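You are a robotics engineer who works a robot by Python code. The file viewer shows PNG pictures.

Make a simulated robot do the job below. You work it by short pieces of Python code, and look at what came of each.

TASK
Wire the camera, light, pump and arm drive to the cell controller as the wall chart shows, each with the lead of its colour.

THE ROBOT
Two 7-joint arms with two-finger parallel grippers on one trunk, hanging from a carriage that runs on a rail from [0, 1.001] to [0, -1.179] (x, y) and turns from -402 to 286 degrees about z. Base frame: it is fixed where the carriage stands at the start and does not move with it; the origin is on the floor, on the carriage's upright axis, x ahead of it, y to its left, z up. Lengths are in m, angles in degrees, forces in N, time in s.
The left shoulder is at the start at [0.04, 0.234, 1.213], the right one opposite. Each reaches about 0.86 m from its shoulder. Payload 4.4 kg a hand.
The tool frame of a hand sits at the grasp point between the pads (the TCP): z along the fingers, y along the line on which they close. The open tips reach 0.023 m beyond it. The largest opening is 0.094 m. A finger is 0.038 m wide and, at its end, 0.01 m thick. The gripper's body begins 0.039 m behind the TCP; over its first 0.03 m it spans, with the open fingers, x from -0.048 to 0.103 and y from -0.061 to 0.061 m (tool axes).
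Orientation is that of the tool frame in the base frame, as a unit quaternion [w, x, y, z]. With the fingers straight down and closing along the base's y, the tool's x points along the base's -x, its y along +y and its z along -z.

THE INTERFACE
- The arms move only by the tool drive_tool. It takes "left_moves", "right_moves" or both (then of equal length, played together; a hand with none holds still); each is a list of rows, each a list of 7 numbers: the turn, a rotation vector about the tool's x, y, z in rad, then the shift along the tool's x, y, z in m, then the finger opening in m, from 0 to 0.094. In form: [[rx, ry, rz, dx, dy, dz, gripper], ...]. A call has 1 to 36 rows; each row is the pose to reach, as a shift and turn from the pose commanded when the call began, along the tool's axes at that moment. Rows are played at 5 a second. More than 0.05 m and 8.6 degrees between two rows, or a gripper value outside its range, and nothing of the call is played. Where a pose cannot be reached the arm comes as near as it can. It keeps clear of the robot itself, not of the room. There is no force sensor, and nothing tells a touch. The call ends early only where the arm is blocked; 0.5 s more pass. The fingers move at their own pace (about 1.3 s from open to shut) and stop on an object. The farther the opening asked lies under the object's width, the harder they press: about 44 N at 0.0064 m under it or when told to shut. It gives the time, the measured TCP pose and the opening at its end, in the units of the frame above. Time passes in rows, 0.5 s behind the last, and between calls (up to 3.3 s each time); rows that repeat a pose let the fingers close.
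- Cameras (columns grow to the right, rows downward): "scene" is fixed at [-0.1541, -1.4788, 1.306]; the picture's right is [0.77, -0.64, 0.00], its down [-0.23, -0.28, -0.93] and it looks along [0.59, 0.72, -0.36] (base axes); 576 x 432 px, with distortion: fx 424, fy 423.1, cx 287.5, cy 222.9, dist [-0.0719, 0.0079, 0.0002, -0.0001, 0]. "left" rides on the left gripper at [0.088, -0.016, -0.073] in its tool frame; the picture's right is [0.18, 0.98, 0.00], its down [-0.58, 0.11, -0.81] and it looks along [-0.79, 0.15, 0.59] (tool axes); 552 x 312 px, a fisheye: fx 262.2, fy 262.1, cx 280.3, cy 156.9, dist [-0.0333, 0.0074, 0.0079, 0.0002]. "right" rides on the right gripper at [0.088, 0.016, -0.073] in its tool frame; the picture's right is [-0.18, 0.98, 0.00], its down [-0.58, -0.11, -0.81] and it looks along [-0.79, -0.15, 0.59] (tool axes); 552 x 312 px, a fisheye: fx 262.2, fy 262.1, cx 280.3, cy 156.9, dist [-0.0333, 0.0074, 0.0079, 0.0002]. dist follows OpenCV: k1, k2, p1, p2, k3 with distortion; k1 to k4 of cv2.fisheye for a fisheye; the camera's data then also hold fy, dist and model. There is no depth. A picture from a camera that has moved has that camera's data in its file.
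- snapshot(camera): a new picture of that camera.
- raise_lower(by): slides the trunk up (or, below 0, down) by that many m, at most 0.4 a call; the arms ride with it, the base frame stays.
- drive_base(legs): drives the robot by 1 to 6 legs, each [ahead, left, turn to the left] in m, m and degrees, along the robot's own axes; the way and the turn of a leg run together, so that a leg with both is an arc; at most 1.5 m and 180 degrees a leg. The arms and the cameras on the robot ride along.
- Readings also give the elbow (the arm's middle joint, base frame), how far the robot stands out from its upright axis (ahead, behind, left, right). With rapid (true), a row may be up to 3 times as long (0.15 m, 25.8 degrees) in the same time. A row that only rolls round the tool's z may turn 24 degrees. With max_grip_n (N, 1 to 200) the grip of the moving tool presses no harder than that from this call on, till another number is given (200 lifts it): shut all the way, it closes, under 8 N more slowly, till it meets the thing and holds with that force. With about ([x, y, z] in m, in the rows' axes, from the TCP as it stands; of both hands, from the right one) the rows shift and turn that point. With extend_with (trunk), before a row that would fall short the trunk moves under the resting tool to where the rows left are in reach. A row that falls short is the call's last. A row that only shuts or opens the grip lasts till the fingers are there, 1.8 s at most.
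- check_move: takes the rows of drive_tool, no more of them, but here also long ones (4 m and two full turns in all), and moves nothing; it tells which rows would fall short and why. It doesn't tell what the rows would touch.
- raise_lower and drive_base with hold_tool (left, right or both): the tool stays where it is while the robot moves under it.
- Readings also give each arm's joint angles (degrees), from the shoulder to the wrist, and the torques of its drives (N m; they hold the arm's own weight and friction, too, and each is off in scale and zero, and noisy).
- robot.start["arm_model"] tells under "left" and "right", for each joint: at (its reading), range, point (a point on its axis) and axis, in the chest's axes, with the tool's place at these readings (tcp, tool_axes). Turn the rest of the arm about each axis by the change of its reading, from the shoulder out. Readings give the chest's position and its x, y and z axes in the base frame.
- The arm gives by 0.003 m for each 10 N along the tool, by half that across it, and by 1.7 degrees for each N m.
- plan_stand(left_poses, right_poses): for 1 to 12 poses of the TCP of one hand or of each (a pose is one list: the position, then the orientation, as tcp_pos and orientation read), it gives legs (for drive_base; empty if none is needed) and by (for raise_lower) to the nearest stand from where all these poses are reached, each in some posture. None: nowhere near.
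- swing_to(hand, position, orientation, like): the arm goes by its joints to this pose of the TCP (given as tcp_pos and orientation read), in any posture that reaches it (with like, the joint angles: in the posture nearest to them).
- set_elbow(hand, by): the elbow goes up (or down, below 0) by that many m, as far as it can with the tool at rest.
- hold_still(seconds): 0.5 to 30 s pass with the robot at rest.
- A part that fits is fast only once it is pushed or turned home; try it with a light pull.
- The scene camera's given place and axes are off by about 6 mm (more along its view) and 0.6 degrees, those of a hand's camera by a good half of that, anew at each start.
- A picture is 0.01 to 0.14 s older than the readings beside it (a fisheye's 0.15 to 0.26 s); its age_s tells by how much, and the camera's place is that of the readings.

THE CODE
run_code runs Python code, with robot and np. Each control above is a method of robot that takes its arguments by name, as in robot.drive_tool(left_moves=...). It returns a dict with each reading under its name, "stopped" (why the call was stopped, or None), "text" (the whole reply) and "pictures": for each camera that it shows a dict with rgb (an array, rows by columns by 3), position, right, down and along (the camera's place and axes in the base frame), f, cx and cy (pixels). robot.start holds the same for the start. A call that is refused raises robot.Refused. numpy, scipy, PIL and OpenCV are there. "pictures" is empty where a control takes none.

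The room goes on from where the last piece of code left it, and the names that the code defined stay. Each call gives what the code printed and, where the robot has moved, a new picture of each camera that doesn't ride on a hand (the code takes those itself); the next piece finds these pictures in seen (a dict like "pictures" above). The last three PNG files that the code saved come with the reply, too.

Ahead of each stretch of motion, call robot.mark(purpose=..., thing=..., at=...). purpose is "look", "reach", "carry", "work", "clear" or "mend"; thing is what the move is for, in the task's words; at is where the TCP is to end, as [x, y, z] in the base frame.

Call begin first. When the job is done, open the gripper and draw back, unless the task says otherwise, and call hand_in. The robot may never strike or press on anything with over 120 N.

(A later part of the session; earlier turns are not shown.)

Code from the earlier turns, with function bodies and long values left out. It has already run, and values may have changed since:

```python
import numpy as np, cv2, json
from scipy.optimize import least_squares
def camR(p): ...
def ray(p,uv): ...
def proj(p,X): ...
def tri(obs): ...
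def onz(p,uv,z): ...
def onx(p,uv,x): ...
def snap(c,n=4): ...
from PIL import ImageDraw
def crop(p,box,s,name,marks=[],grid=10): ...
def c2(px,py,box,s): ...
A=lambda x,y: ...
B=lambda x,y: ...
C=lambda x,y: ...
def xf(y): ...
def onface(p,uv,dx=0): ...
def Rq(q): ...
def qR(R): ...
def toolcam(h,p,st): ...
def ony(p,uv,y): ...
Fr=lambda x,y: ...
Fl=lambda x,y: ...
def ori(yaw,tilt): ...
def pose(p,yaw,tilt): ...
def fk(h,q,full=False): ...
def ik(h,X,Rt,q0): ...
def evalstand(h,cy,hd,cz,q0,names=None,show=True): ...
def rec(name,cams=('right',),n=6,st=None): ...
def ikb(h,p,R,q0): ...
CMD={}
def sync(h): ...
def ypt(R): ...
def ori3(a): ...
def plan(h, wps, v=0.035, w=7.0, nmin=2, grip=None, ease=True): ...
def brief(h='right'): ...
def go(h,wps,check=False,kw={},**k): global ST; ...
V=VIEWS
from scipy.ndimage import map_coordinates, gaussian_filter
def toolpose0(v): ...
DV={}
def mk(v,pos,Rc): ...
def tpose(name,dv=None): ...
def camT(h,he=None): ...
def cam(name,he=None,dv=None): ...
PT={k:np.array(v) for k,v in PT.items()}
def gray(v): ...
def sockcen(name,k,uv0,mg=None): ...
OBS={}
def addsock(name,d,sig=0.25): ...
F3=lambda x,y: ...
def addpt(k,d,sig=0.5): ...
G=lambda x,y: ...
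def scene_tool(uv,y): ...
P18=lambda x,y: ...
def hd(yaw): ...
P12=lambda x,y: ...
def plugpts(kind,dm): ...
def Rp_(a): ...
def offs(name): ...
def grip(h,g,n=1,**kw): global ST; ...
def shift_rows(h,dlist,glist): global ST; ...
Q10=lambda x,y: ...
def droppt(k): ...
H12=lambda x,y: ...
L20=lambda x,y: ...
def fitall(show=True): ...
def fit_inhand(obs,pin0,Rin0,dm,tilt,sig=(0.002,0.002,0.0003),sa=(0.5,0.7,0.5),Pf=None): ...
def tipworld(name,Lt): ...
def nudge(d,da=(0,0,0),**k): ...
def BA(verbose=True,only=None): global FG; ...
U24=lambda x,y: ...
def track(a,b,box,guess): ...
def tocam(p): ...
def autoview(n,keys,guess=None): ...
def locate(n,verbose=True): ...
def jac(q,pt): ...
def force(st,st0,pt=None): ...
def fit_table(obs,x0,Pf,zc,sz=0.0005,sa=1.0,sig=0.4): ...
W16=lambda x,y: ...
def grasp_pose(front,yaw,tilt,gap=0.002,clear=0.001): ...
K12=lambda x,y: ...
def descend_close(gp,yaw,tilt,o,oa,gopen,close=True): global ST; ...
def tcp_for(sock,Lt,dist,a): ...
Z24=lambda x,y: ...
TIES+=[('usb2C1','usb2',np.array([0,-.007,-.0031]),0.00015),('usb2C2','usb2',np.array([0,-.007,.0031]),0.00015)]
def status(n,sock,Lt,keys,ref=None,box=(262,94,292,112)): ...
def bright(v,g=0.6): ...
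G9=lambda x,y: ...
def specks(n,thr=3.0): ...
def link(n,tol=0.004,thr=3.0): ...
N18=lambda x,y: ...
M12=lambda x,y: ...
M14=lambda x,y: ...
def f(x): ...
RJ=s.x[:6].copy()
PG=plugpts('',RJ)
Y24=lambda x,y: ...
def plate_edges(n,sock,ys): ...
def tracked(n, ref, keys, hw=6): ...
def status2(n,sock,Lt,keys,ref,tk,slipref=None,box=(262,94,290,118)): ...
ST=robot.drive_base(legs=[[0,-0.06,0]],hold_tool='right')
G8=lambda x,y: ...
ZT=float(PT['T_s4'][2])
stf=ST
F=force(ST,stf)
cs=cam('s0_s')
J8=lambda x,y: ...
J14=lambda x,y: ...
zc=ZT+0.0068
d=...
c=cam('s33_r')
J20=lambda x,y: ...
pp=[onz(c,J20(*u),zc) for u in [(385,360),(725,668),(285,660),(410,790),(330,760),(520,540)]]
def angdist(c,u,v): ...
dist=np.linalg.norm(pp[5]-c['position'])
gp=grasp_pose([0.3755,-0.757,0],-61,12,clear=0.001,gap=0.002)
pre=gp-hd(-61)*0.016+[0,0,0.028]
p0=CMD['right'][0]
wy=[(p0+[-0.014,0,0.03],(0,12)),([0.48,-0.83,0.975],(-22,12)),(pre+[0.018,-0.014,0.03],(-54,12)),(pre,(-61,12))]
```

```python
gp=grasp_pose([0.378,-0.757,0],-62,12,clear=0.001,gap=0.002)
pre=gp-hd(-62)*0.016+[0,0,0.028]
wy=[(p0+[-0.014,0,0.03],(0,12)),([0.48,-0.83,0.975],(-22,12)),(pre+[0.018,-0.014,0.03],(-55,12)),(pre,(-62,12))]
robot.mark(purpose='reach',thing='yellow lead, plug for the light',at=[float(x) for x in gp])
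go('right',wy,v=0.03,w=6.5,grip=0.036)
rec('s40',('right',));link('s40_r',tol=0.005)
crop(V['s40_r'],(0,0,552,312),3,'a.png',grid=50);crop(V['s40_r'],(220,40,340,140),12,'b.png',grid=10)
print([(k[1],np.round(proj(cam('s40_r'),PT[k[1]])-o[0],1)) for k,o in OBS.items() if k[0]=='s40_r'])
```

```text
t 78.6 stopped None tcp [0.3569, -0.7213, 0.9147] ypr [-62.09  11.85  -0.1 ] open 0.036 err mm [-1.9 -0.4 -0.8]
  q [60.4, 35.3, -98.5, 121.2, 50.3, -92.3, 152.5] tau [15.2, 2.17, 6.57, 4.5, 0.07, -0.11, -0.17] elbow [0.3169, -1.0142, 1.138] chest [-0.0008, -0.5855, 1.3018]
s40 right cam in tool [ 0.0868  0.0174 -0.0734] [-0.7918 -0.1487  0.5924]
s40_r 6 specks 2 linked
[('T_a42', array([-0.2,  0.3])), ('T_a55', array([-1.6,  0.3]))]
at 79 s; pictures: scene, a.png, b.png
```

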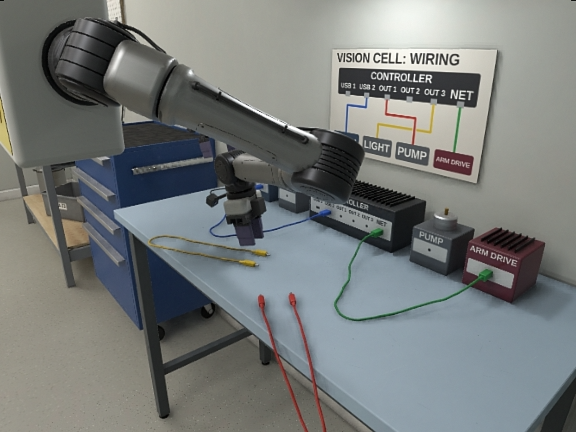

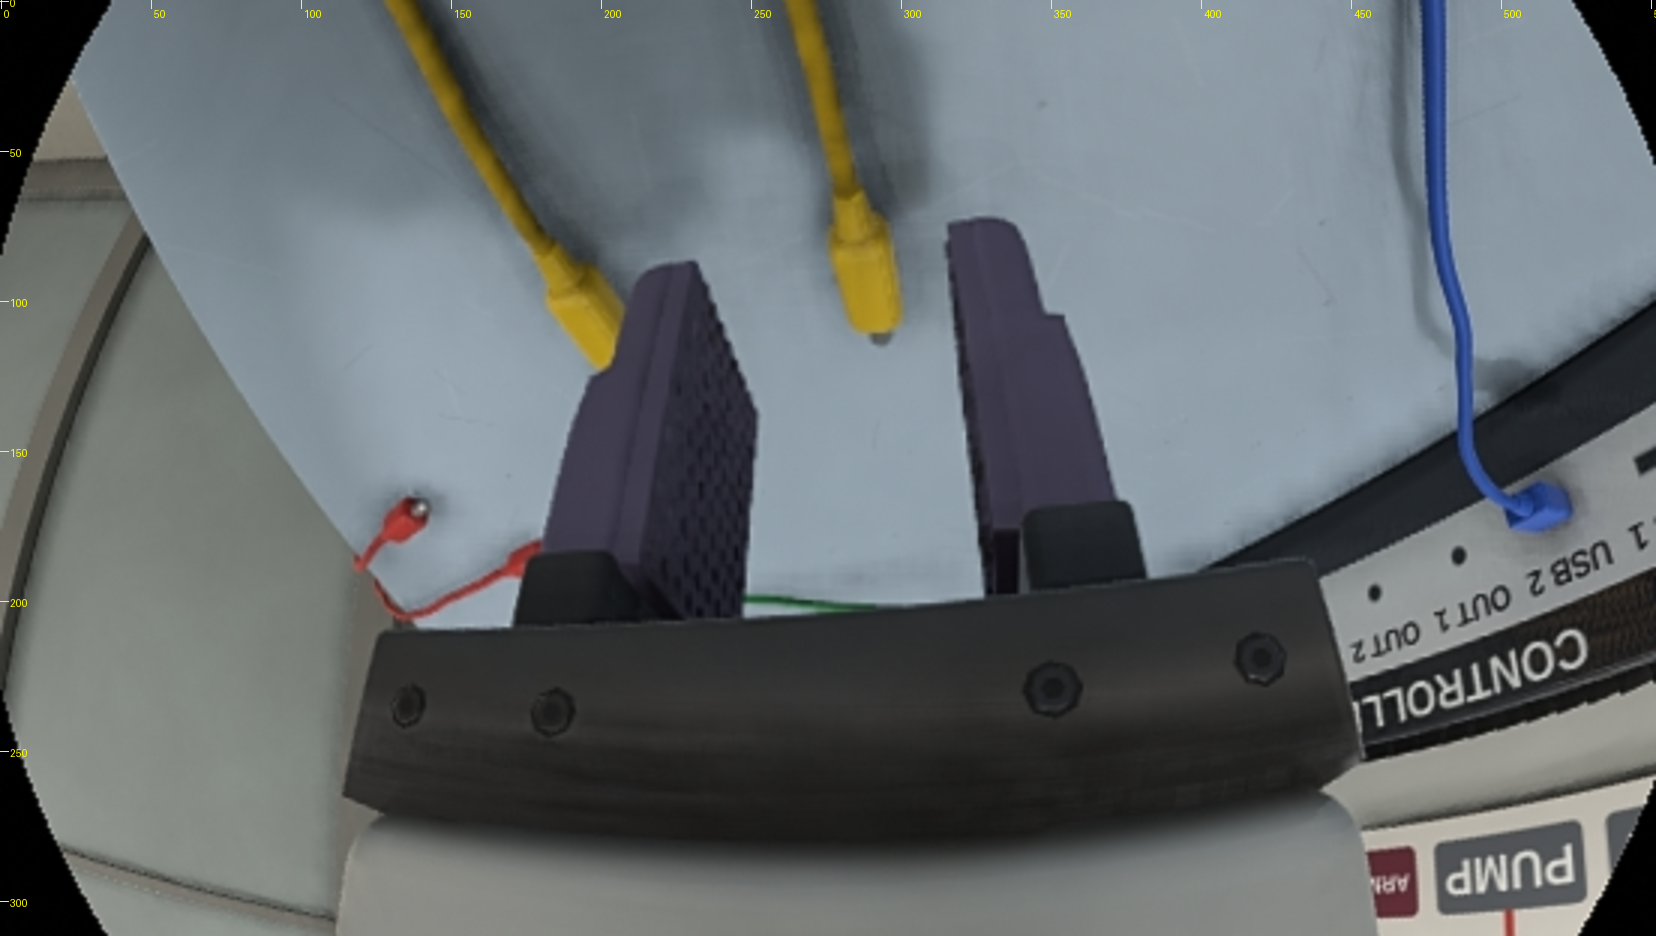

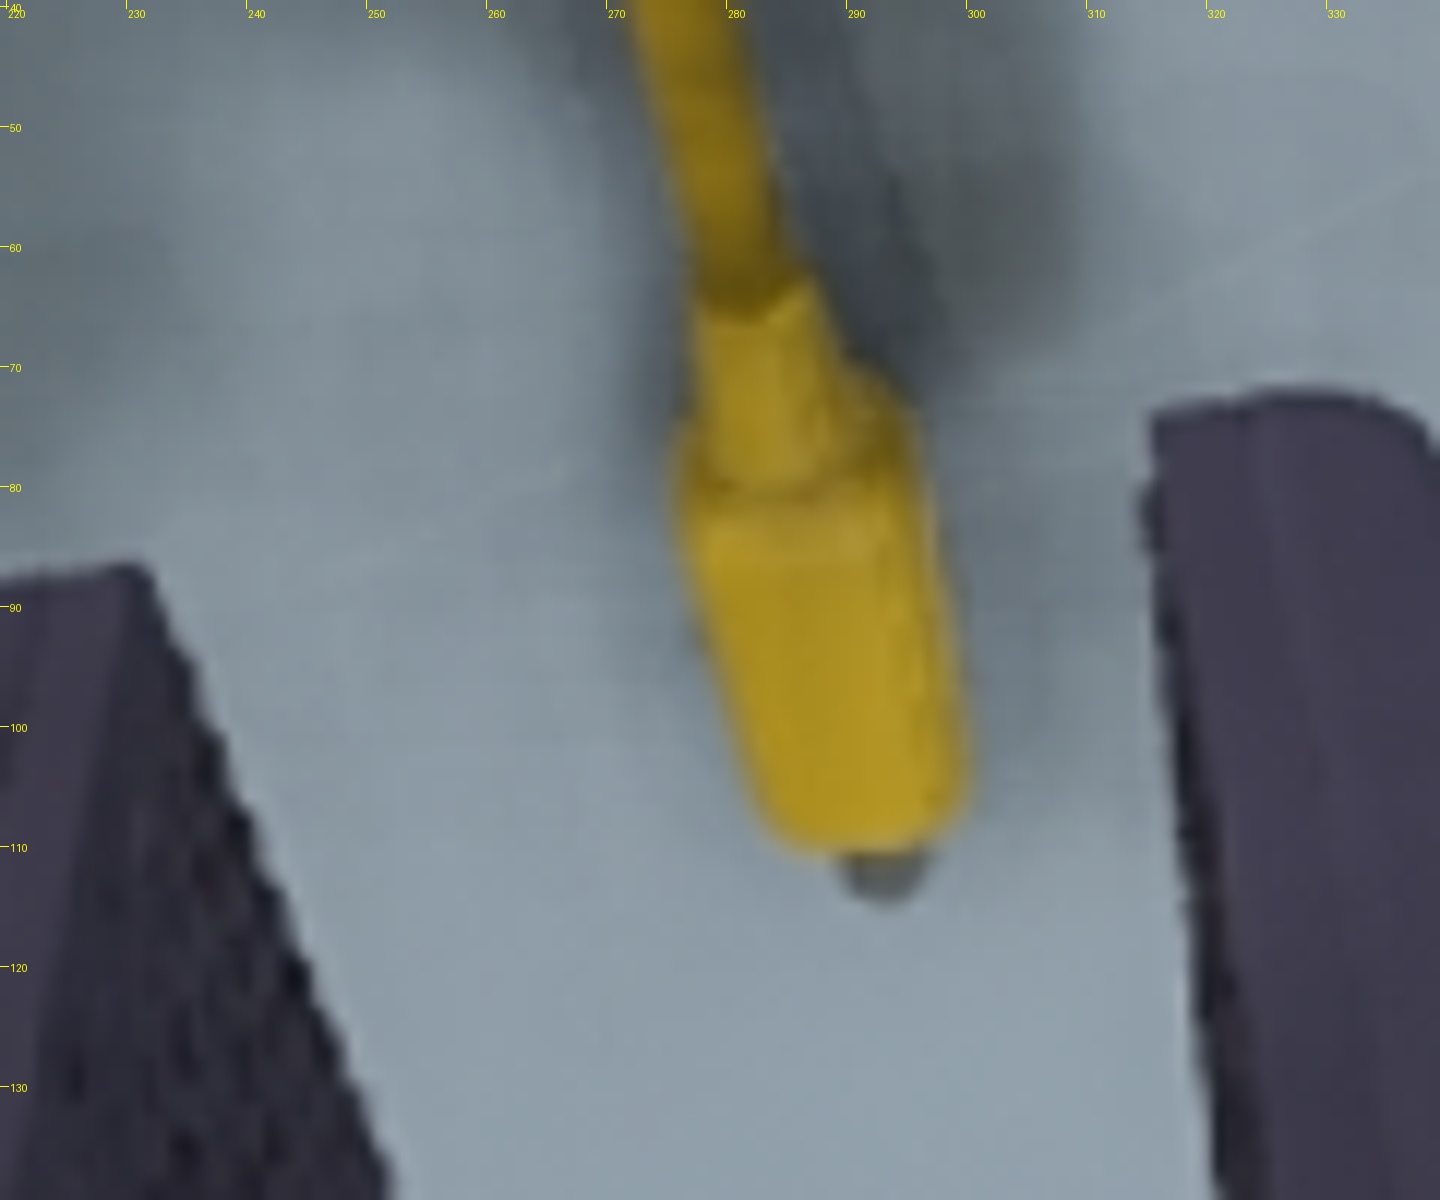

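```python
from scipy.spatial import ConvexHull
addsock('s40_r',{'out1':F3(1459,555),'out2':F3(1374,592)},0.2)
link('s40_r',tol=0.004,thr=2.0)
D=BA(only=['T_s4']);print(D['s40_r'],np.round(DV['s40_r']*1000,1));ZT=float(PT['T_s4'][2])
def ring(x,r,rc=None,n=32):
    a=np.linspace(0,2*np.pi,n,endpoint=False)+np.pi/n;rc=r if rc is None else rc
    return np.c_[np.full(n,x),np.sign(np.cos(a))*(r-rc)+rc*np.cos(a),np.sign(np.sin(a))*(r-rc)+rc*np.sin(a)]
def barrel(dm):
    L,r,rc,Lt=dm;e=0.0008
    body=np.vstack([ring(-L,r-e,rc-e),ring(-L+e,r,rc),ring(-e,r,rc),ring(0,r-e,rc-e)])
    pin_=np.vstack([ring(0,.00275),ring(Lt-.0006,.00275),ring(Lt,.0022)])
    boot=np.vstack([ring(-L,.0042),ring(-L-.012,.003),ring(-L-.03,.003)])
    return body,pin_,boot
def sdist(uvh,pts_):
    eq=ConvexHull(uvh).equations;return (pts_@eq[:,:2].T+eq[:,2]).max(1)
def chroma(v,col):
    a=v['rgb'].astype(float)
    return (a[...,0]+a[...,1])/2-a[...,2] if col=='y' else a[...,0]-(a[...,1]+a[...,2])/2
def edgepts(v,c,p,R,dm,col,rng=3.0,skip=None):
    body,pin_,boot=barrel(dm);uv=proj(c,p+R.apply(body));H=ConvexHull(uv);poly=uv[H.vertices];ch=chroma(v,col);out=[]
    seg=np.diff(np.vstack([poly,poly[:1]]),axis=0);ln=np.linalg.norm(seg,axis=1);cum=np.r_[0,np.cumsum(ln)]
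    for s_ in np.arange(0,cum[-1],1.5):
        i=np.searchsorted(cum,s_,side='right')-1;q=poly[i]+seg[i]*(s_-cum[i])/ln[i];nr=np.array([seg[i][1],-seg[i][0]])/ln[i]
        if sdist(proj(c,p+R.apply(boot)),q[None])[0]<2.5: continue
        if skip and skip(q): continue
        tt=np.arange(-rng-1,rng+1.01,0.1);pp=q+np.outer(tt,nr);I=map_coordinates(ch,[pp[:,1],pp[:,0]],order=1)
        g=-np.gradient(I);k=np.argmax(gaussian_filter(g,4));lo=I[min(len(I)-1,k+20)];hi=I[max(0,k-20)]
        if hi-lo<15 or abs(tt[k])>rng: continue
        w=np.clip(g[max(0,k-20):k+21],0,None);out.append(q+nr*(w@tt[max(0,k-20):k+21])/w.sum())
    return np.array(out)
def overlay(v,c,p,R,dm,box,name,E=None,s=12,g=0.8):
    im=crop(bright(v,g),box,s,None,grid=10,marks=[] if E is None else list(E));d=ImageDraw.Draw(im)
    for part in barrel(dm)[:2]:
        uv=proj(c,p+R.apply(part));poly=(uv[ConvexHull(uv).vertices]-box[:2]+.5)*s;d.line([tuple(x) for x in poly]+[tuple(poly[0])],fill=(0,255,255))
    im.save(name)
def fit_barrel(n,x0,dm,col,tipuv=None,free=False):
    c=cam(n);x=np.r_[x0,dm]
    for it in range(3):
        E=edgepts(V[n],c,x[:3],Rp_(x[3:6]),x[6:],col,rng=5 if it==0 else 2.5)
        def f(x):
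            body,pin_,_=barrel(x[6:]);R=Rp_(x[3:6]);r=[sdist(proj(c,x[:3]+R.apply(body)),E)/0.5]
            if tipuv is not None: r.append(sdist(proj(c,x[:3]+R.apply(pin_)),np.array(tipuv))/0.3)
            r.append([(x[2]-ZT-x[7]-0.0002)/0.0002,x[4]/0.7,x[5]/(8 if free else 3)]);r.append((x[6:]-dm)/(np.array([.002,.0005,.002,.0015]) if free else 1e-5))
            return np.concatenate(r)
        s=least_squares(f,x,x_scale=np.r_[[1e-3]*3,[1]*3,[1e-3]*4],loss='soft_l1');x=s.x
    print('pose',x[:6],'dims',x[6:],'rms px',np.sqrt(np.mean(s.fun[:len(E)]**2))*.5,len(E));return x,E
x,E=fit_barrel('s40_r',[0.3785,-0.756,ZT+0.0068,-62,0,0],np.array([.028,.0066,.005,.011]),'y',tipuv=[M12(*u) for u in [(838,868),(858,897),(885,908),(912,897),(932,862)]],free=True)
overlay(V['s40_r'],cam('s40_r'),x[:3],Rp_(x[3:6]),x[6:],(250,50,330,130),'a.png',E,s=14)
```

```text
s40_r 27 specks 6 linked
cost 280.3 dof 468
right [-1.6 -0.3  1.2] [ 0.06 -0.08 -0.34] +- [0.3 0.2 0.7] [0.03 0.05 0.04]
left [ 4.2 -0.6 -0.2] [ 0.26 -0.1  -0.43] +- [0.4 0.3 0.8] [0.08 0.09 0.08]
scene [ -6.6 -15.1   0.9] [-0.38  0.03  0.3 ] +- [3.7 1.7 3.4] [0.09 0.21 0.15]
FG [ 0.0183  0.0218 -0.0306  0.0014]
T_s4 [ 0.5806 -0.7334  0.8612] [0.3 0.3 0.8]
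{'T_a42': [0.1, 0.0], 'T_a55': [-3.6, -0.0], 'out1': [-0.1, 0.0], 'out2': [0.1, -0.1], 'T_a53': [0.2, 0.1], 'T_a56': [-0.0, 0.0], 'T_a57': [0.1, 0.1], 'T_a58': [0.3, 0.1]} [-0.2  0.1  0.4  0.1  0.1 -0.7]
pose [  0.3776  -0.7544   0.8671 -62.6431   0.1777   3.0839] dims [0.0265 0.0057 0.0046 0.0099] rms px 0.1054922139342721 55
at 79 s; pictures: a.png
```

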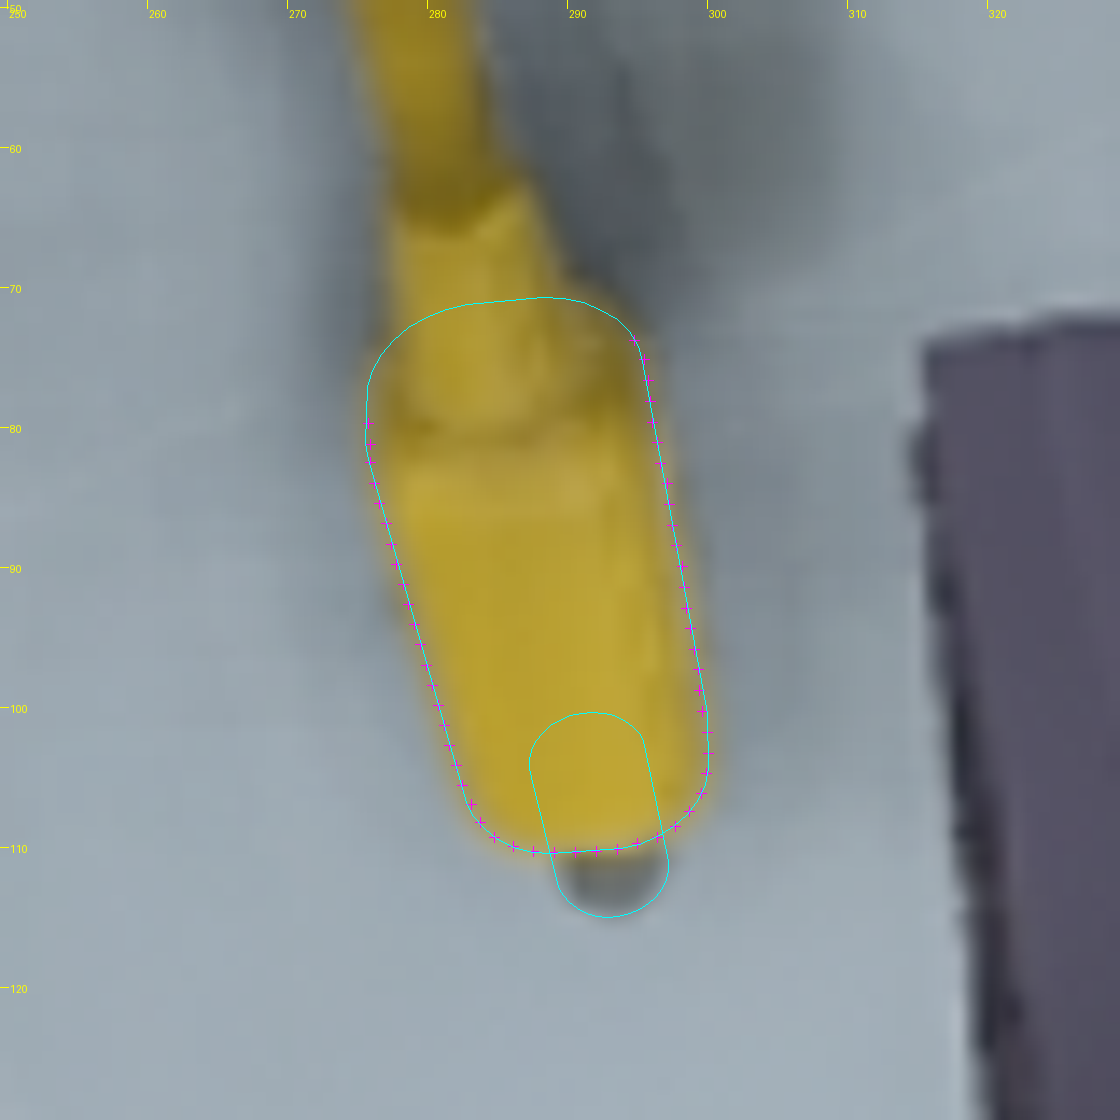

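```python
droppt('T_a55');TIES[:]=[t for t in TIES if t[0]!='T_a55']
locate('s40_r')
BR=np.array([.0272,.0059,.0046,.010])
x,E=fit_barrel('s40_r',x[:6],BR,'y');y2=x[:6].copy()
gp=grasp_pose(y2[:3],y2[3],12,gap=0.0018,clear=0.0008);o,oa=offs('s40_r');print(gp,o,oa)
descend_close(gp,y2[3],12,o*0.9+[0,0,0.0002],oa,0.026)
rec('s41',('right',));DV['s41_r']=DV['s40_r'].copy();link('s41_r',tol=0.003,thr=2.0)
crop(V['s41_r'],(0,0,552,312),3,'b.png',grid=50)
locate('s41_r')
t,R=tpose('s41_r');print(t,ypt(R))
pin=R.inv().apply(y2[:3]-t);Rin=ori(0,12).inv();print(ori(0,12).apply(pin))
overlay(V['s41_r'],camT('right'),pin,Rin,BR,(230,65,330,160),'a.png',s=12,g=.7)
```

```text
s40_r dv [-0.  -0.   0.3] [ 0.01  0.   -0.02] res [-0.4  0.  -0.7  0.2  0.1 -0.4  0.6  0.2 -0.3 -0.   0.1  0.1  0.7  0.2] +- [0.3 0.3 0.2]
pose [  0.3776  -0.7542   0.8671 -62.9508  -0.0204  -3.1438] dims [0.0272 0.0059 0.0046 0.01  ] rms px 0.26562315753495697 59
[ 0.3664 -0.7323  0.8873] [0.0011 0.0006 0.0001] [0.1167 0.1601 0.1357]
t 80.4 stopped None tcp [0.3653, -0.7311, 0.8878] ypr [-62.6   11.65  -0.17] open 0.0108 err mm [-2.   0.6  0.2]
  q [58.3, 36.0, -99.2, 117.3, 48.0, -88.9, 150.2] tau [14.82, 2.86, 6.16, 4.7, 0.07, -0.17, -0.1] elbow [0.3103, -1.0156, 1.13] chest [-0.0008, -0.5855, 1.3018]
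s41 right cam in tool [ 0.0857  0.0171 -0.0717] [-0.7943 -0.1497  0.5887]
s41_r 25 specks 14 linked
s41_r dv [-0.2  0.2  0. ] [ 0.01 -0.06 -0.06] res [ 1.6  0.2 -3.3  1.7 -1.5 -1.6  1.9 -0.8  0.4  0.4  0.3  0.7] +- [0.2 0.3 0.2]
[ 0.3662 -0.7318  0.8875] [-62.7181  11.8014  -0.1428]
[ 0.0252 -0.0001 -0.0203]
at 80 s; pictures: scene, b.png, a.png
```

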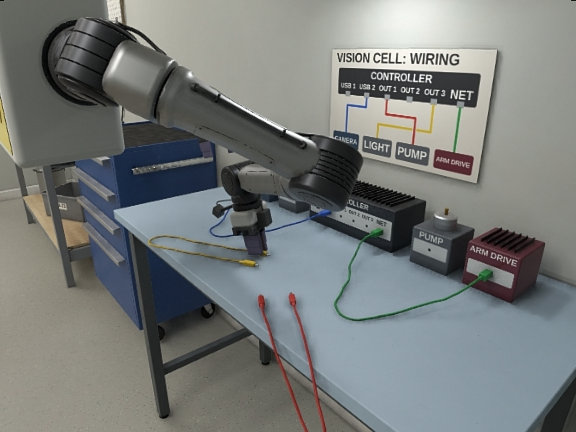

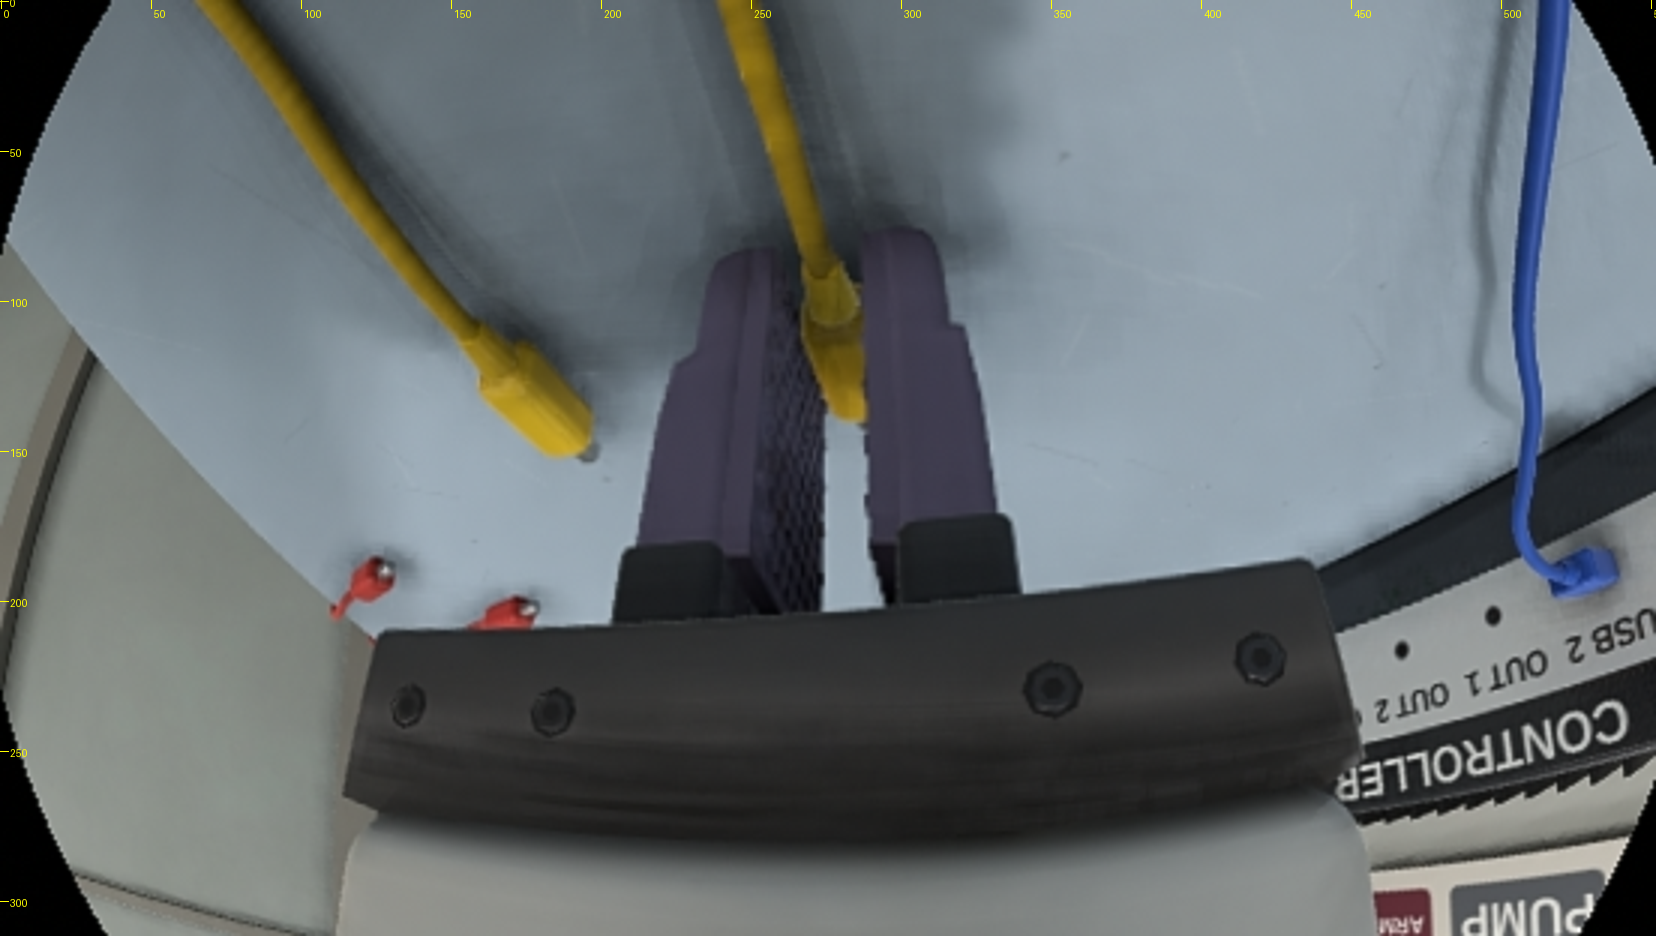

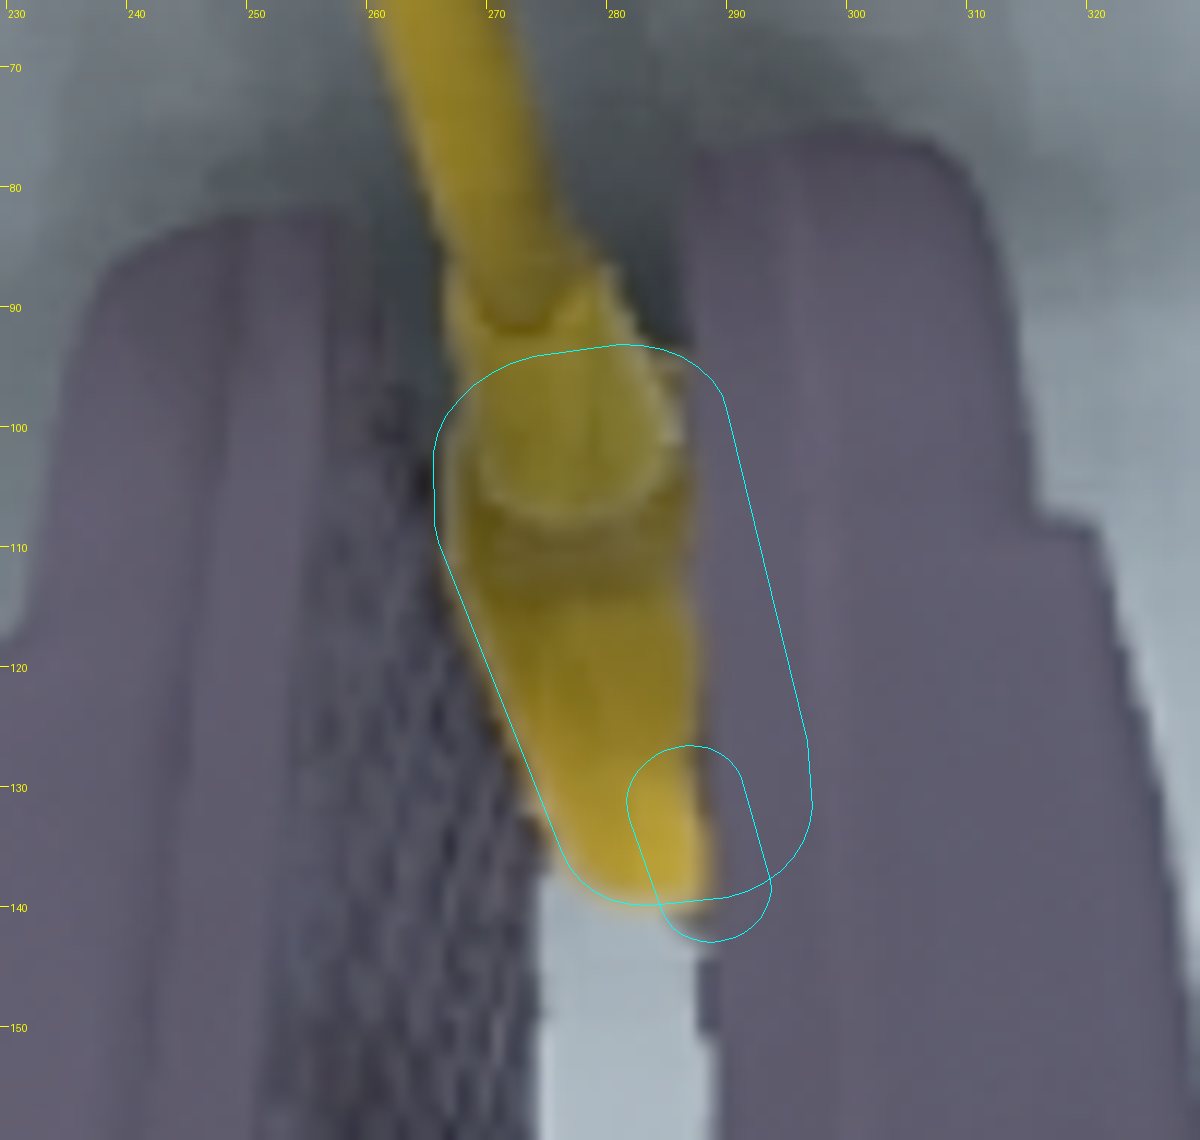

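```python
def prune(thr=0.8):
    for (n,k),o in list(OBS.items()):
        if k.startswith('T_a') and np.abs(proj(cam(n),PT[k])-o[0]).max()>thr: del OBS[(n,k)]
    for k in [k for k in PT if k.startswith('T_a')]:
        if sum(1 for kk in OBS if kk[1]==k)<2:
            for kk in [kk for kk in OBS if kk[1]==k]: del OBS[kk]
            TIES[:]=[t for t in TIES if t[0]!=k];PT['x'+k]=PT.pop(k)
pin=ori(0,12).inv().apply([0.0247,0.0003,-0.0199]);Rin=ori(0,12).inv()
tg=tcp_for(PT['light'],BR[3],0.014,(0,12))+[0.001,0,0.0008];print(tg)
robot.mark(purpose='carry',thing='yellow lead, plug into the light',at=[float(x) for x in tg+[0.023,0,0]])
p0=CMD['right'][0]
w=[(p0+[0.008,0.008,0.028],(-57,12)),([0.45,-0.61,0.934],(-25,12)),(tg-[0.035,0.008,0],(-3,12)),(tg,(0,12))]
go('right',w,v=0.026,w=6.5)
stf=ST
rec('s42',('right','left'))
crop(V['s42_r'],(0,0,552,312),3,'a.png',grid=50)
overlay(V['s42_r'],camT('right'),pin,Rin,BR,(230,75,330,170),'b.png',E=[proj(cam('s42_r'),PT['light']+[0,.0038*np.cos(a),.0038*np.sin(a)]) for a in np.arange(8)*np.pi/4],s=12,g=.7)
crop(V['s42_l'],(200,60,380,200),8,'c.png',grid=10)
```

```text
[ 0.5728 -0.5381  0.9303]
t 83.9 stopped None tcp [0.5712, -0.5387, 0.9296] ypr [-0.12 11.59  0.01] open 0.0108 err mm [-1.6 -0.6 -0.7]
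  q [71.6, 4.0, -98.3, 69.0, 64.4, -70.8, 71.7] tau [21.86, -0.99, 7.26, 2.04, -0.07, 0.15, -0.14] elbow [0.3963, -0.8147, 1.1798] chest [0.0004, -0.5856, 1.3036]
s42 right cam in tool [ 0.0866  0.0163 -0.0717] [-0.7922 -0.1517  0.5911]
s42 left cam in tool [ 0.0874 -0.0164 -0.0719] [-0.7923  0.1495  0.5917]
at 84 s; pictures: scene, a.png, b.png, c.png
```

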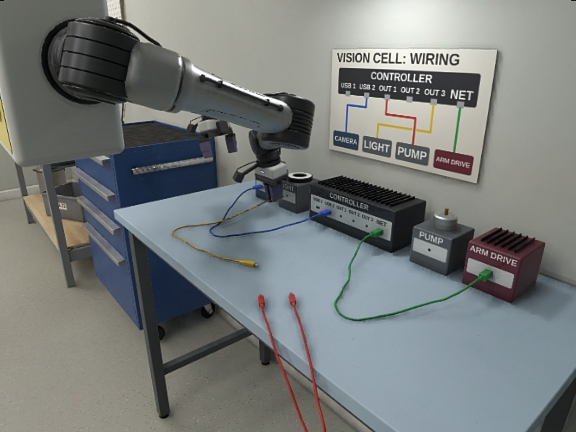

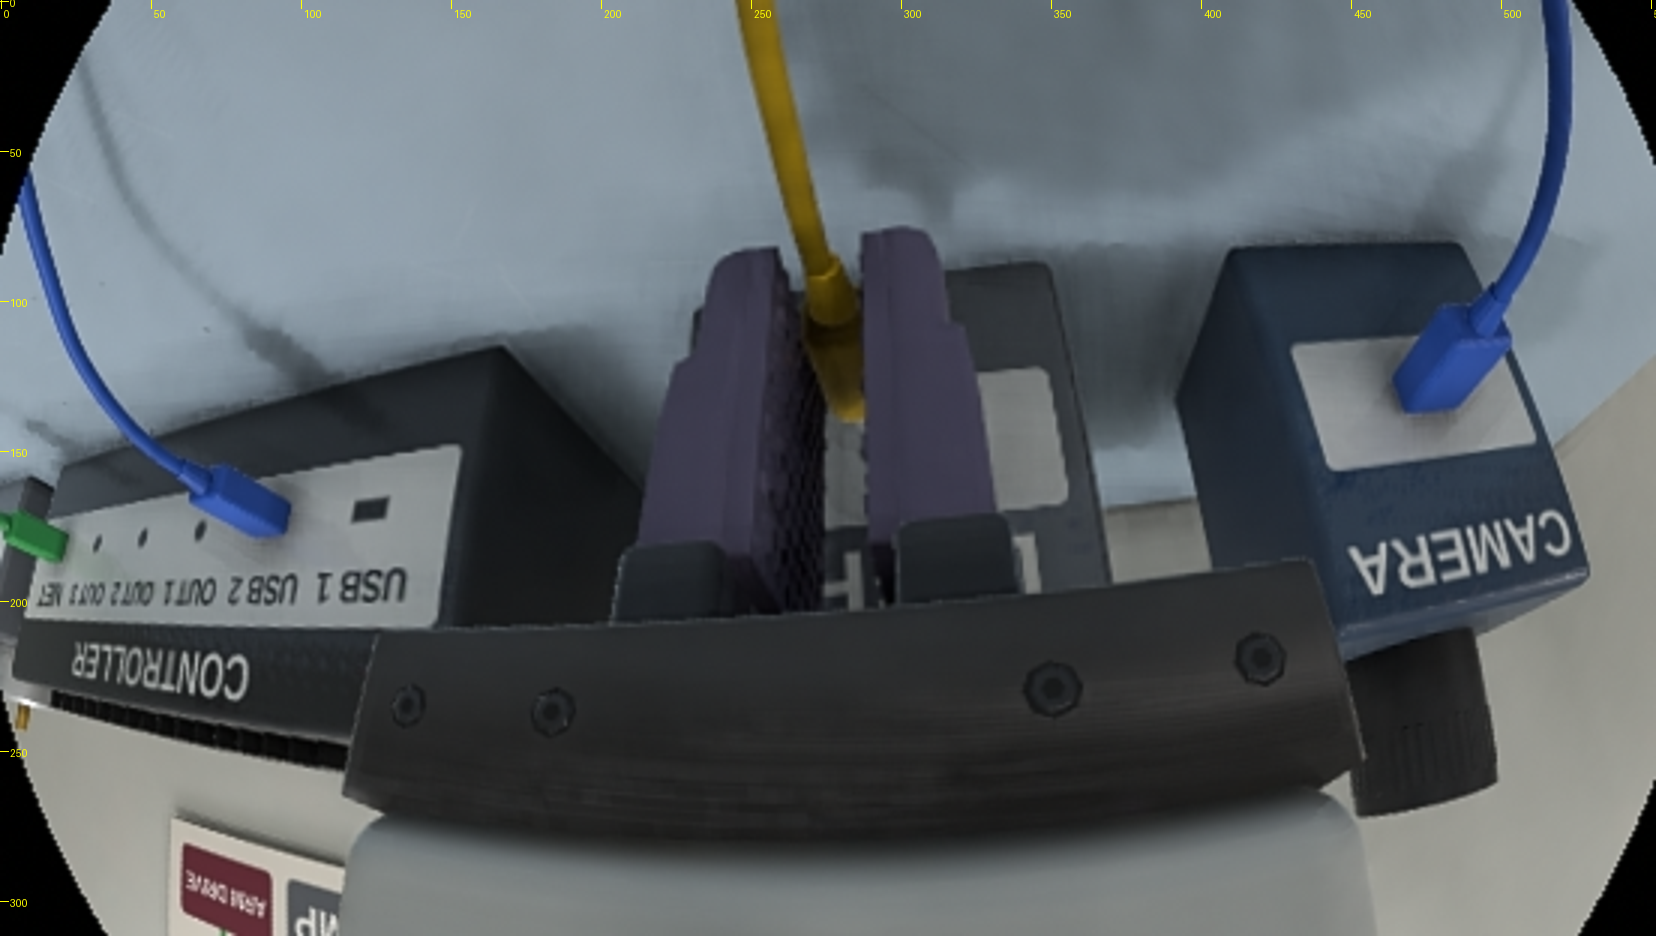

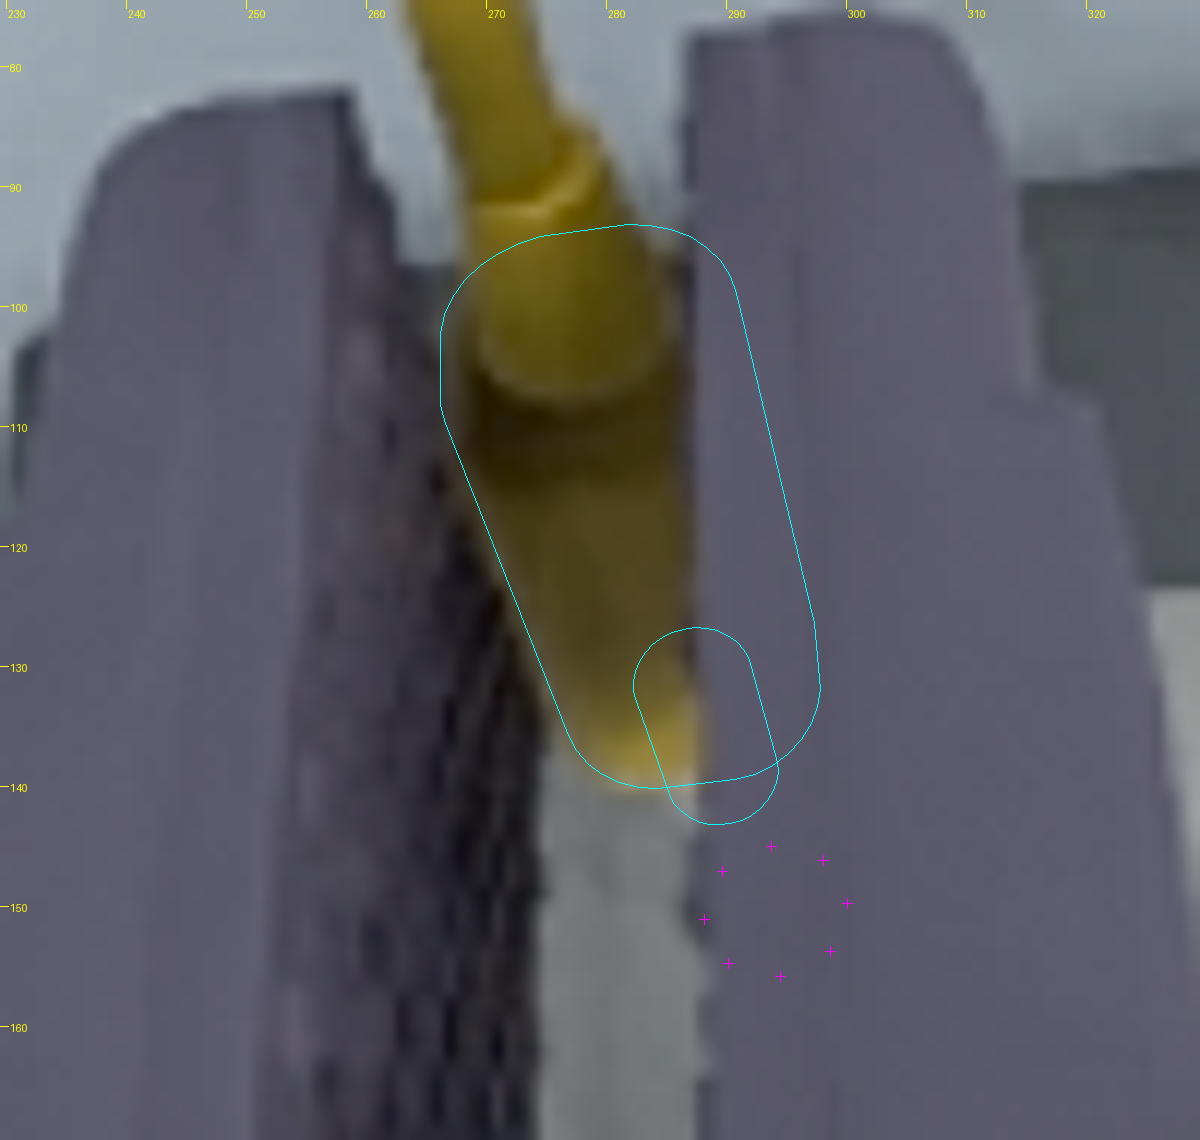

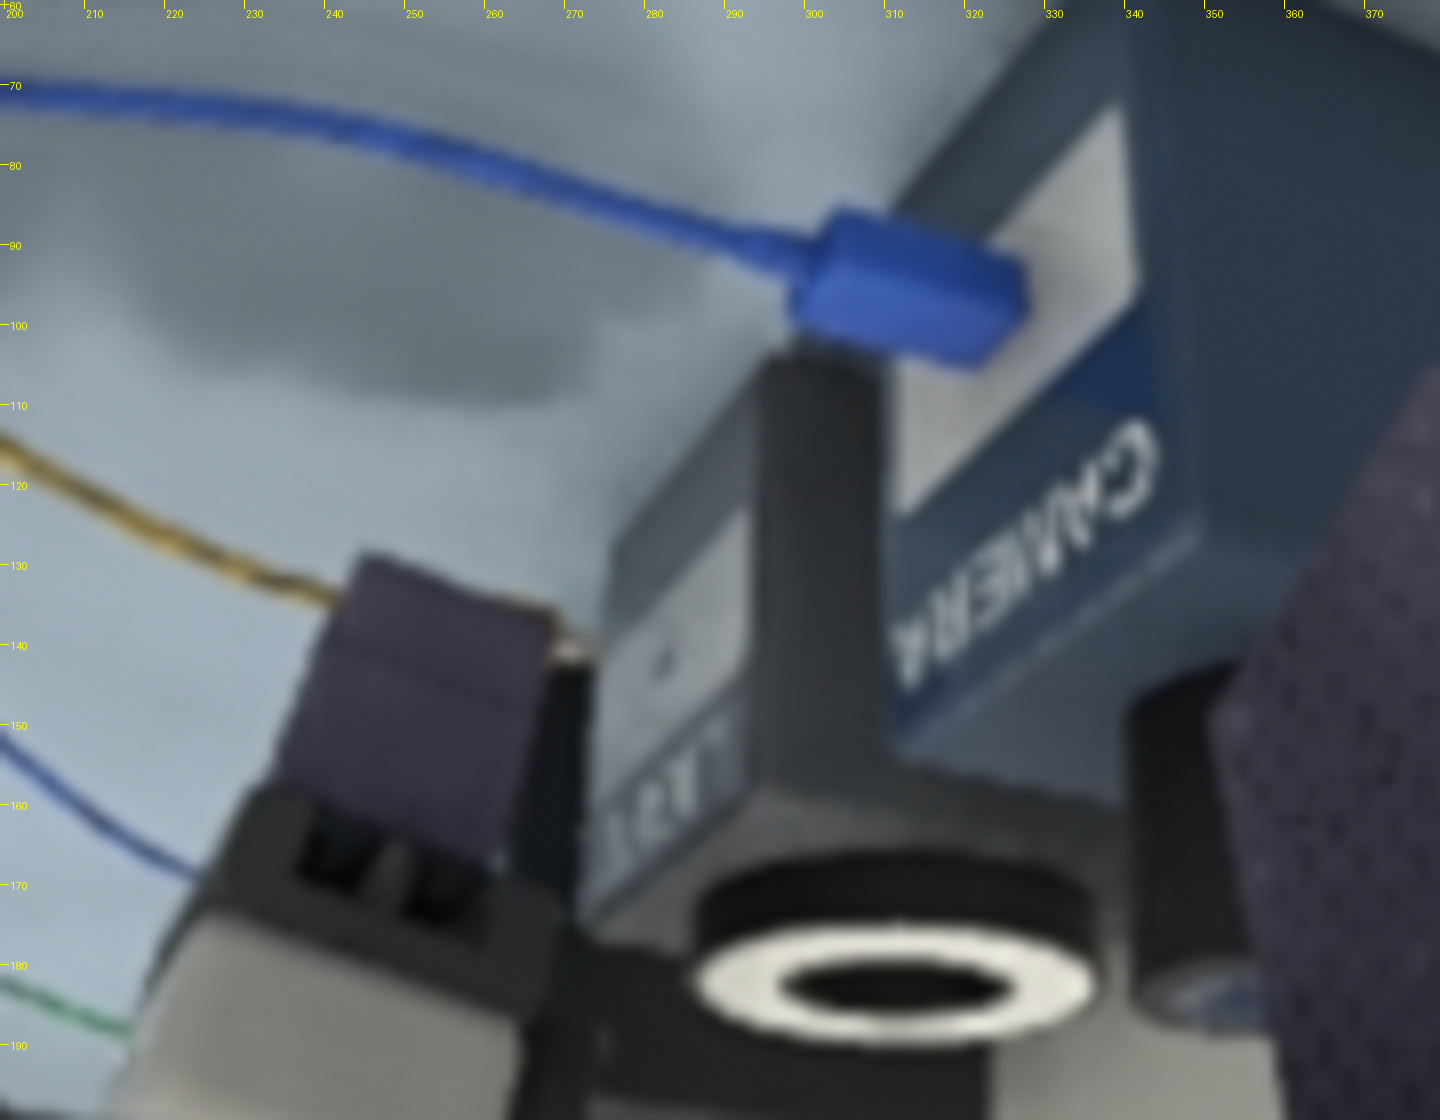

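```python
import inspect
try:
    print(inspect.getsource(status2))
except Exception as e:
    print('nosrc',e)
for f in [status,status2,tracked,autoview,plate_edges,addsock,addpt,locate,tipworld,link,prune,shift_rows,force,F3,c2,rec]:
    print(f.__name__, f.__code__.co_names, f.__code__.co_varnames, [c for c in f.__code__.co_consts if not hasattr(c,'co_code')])
print(type(V['s42_r']), V['s42_r'].keys() if isinstance(V['s42_r'],dict) else '')
print(type(OBS), len(OBS), (OBS[-3:] if isinstance(OBS,list) else list(OBS.items())[-3:]))
crop(V['s42_r'],(0,0,552,312),3,'a.png',grid=0) if False else None
from PIL import Image
Image.fromarray(V['s42_r']['rgb']).resize((1656,936),Image.BICUBIC).save('a.png')
Image.fromarray(V['s42_l']['rgb']).resize((1656,936),Image.BICUBIC).save('b.png')
```

```text
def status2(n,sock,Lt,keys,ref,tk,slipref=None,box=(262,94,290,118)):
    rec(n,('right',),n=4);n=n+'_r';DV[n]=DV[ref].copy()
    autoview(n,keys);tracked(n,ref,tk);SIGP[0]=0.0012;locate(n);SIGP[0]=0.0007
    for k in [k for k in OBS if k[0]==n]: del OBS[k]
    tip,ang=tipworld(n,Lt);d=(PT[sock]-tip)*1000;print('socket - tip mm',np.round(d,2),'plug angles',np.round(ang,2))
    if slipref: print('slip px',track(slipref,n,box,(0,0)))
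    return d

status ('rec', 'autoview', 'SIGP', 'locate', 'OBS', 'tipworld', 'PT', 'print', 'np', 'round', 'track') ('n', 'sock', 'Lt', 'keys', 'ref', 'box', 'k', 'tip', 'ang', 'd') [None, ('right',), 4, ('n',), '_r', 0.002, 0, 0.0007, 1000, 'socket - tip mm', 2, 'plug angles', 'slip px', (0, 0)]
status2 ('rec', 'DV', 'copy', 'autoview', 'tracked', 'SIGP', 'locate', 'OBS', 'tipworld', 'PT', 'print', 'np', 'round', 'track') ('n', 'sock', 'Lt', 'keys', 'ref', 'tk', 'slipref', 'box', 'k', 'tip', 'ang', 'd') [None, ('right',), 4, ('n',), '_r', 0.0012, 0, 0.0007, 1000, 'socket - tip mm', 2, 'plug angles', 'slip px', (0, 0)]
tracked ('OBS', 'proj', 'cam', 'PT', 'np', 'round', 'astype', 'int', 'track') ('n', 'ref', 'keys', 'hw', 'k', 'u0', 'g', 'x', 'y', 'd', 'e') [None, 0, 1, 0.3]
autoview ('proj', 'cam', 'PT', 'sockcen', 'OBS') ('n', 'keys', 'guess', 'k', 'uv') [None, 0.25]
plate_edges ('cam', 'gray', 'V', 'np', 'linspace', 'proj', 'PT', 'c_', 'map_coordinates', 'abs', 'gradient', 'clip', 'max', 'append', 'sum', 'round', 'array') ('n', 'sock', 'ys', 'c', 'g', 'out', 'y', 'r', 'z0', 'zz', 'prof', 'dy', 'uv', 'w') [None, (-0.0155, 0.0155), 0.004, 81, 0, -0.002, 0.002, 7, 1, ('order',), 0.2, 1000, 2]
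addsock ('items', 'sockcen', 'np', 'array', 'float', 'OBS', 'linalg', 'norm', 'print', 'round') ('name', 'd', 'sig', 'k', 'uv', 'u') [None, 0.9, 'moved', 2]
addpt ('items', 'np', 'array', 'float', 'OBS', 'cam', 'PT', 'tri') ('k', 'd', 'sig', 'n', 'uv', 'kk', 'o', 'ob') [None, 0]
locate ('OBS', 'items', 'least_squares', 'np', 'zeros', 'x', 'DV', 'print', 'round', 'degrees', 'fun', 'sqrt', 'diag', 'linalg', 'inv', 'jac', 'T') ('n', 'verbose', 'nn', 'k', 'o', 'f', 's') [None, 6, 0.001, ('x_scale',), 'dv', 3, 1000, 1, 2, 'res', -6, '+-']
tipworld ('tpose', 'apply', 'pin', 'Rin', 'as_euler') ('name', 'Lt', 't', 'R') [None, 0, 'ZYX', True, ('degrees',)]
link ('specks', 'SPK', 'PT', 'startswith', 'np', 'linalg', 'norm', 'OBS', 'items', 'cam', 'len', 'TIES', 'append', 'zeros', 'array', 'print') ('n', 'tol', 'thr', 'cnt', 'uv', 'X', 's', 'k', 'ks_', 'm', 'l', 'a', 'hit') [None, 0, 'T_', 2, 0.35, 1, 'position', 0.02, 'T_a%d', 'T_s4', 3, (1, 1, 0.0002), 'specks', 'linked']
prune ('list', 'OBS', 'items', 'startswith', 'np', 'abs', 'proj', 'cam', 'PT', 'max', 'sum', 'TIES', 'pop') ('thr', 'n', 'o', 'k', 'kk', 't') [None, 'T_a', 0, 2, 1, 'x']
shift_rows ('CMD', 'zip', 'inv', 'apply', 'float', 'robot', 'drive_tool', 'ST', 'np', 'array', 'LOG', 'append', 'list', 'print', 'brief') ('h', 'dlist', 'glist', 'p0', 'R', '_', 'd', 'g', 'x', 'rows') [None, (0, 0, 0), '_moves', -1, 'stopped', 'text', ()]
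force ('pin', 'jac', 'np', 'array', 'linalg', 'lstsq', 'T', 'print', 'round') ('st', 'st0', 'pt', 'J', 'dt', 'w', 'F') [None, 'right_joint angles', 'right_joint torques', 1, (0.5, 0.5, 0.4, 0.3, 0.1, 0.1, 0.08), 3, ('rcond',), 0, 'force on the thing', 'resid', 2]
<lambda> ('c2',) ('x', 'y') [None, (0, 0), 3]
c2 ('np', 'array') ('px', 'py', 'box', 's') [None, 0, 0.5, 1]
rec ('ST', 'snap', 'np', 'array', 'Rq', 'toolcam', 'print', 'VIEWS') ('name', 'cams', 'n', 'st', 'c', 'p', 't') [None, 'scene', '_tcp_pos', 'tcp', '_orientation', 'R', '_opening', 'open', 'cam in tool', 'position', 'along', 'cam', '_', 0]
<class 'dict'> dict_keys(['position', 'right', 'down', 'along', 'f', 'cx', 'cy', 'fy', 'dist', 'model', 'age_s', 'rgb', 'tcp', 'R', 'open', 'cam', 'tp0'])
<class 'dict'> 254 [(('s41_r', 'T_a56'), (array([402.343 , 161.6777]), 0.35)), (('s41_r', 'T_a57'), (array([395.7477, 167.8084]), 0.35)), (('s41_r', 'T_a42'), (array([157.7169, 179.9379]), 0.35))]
at 84 s; pictures: a.png, b.png
```

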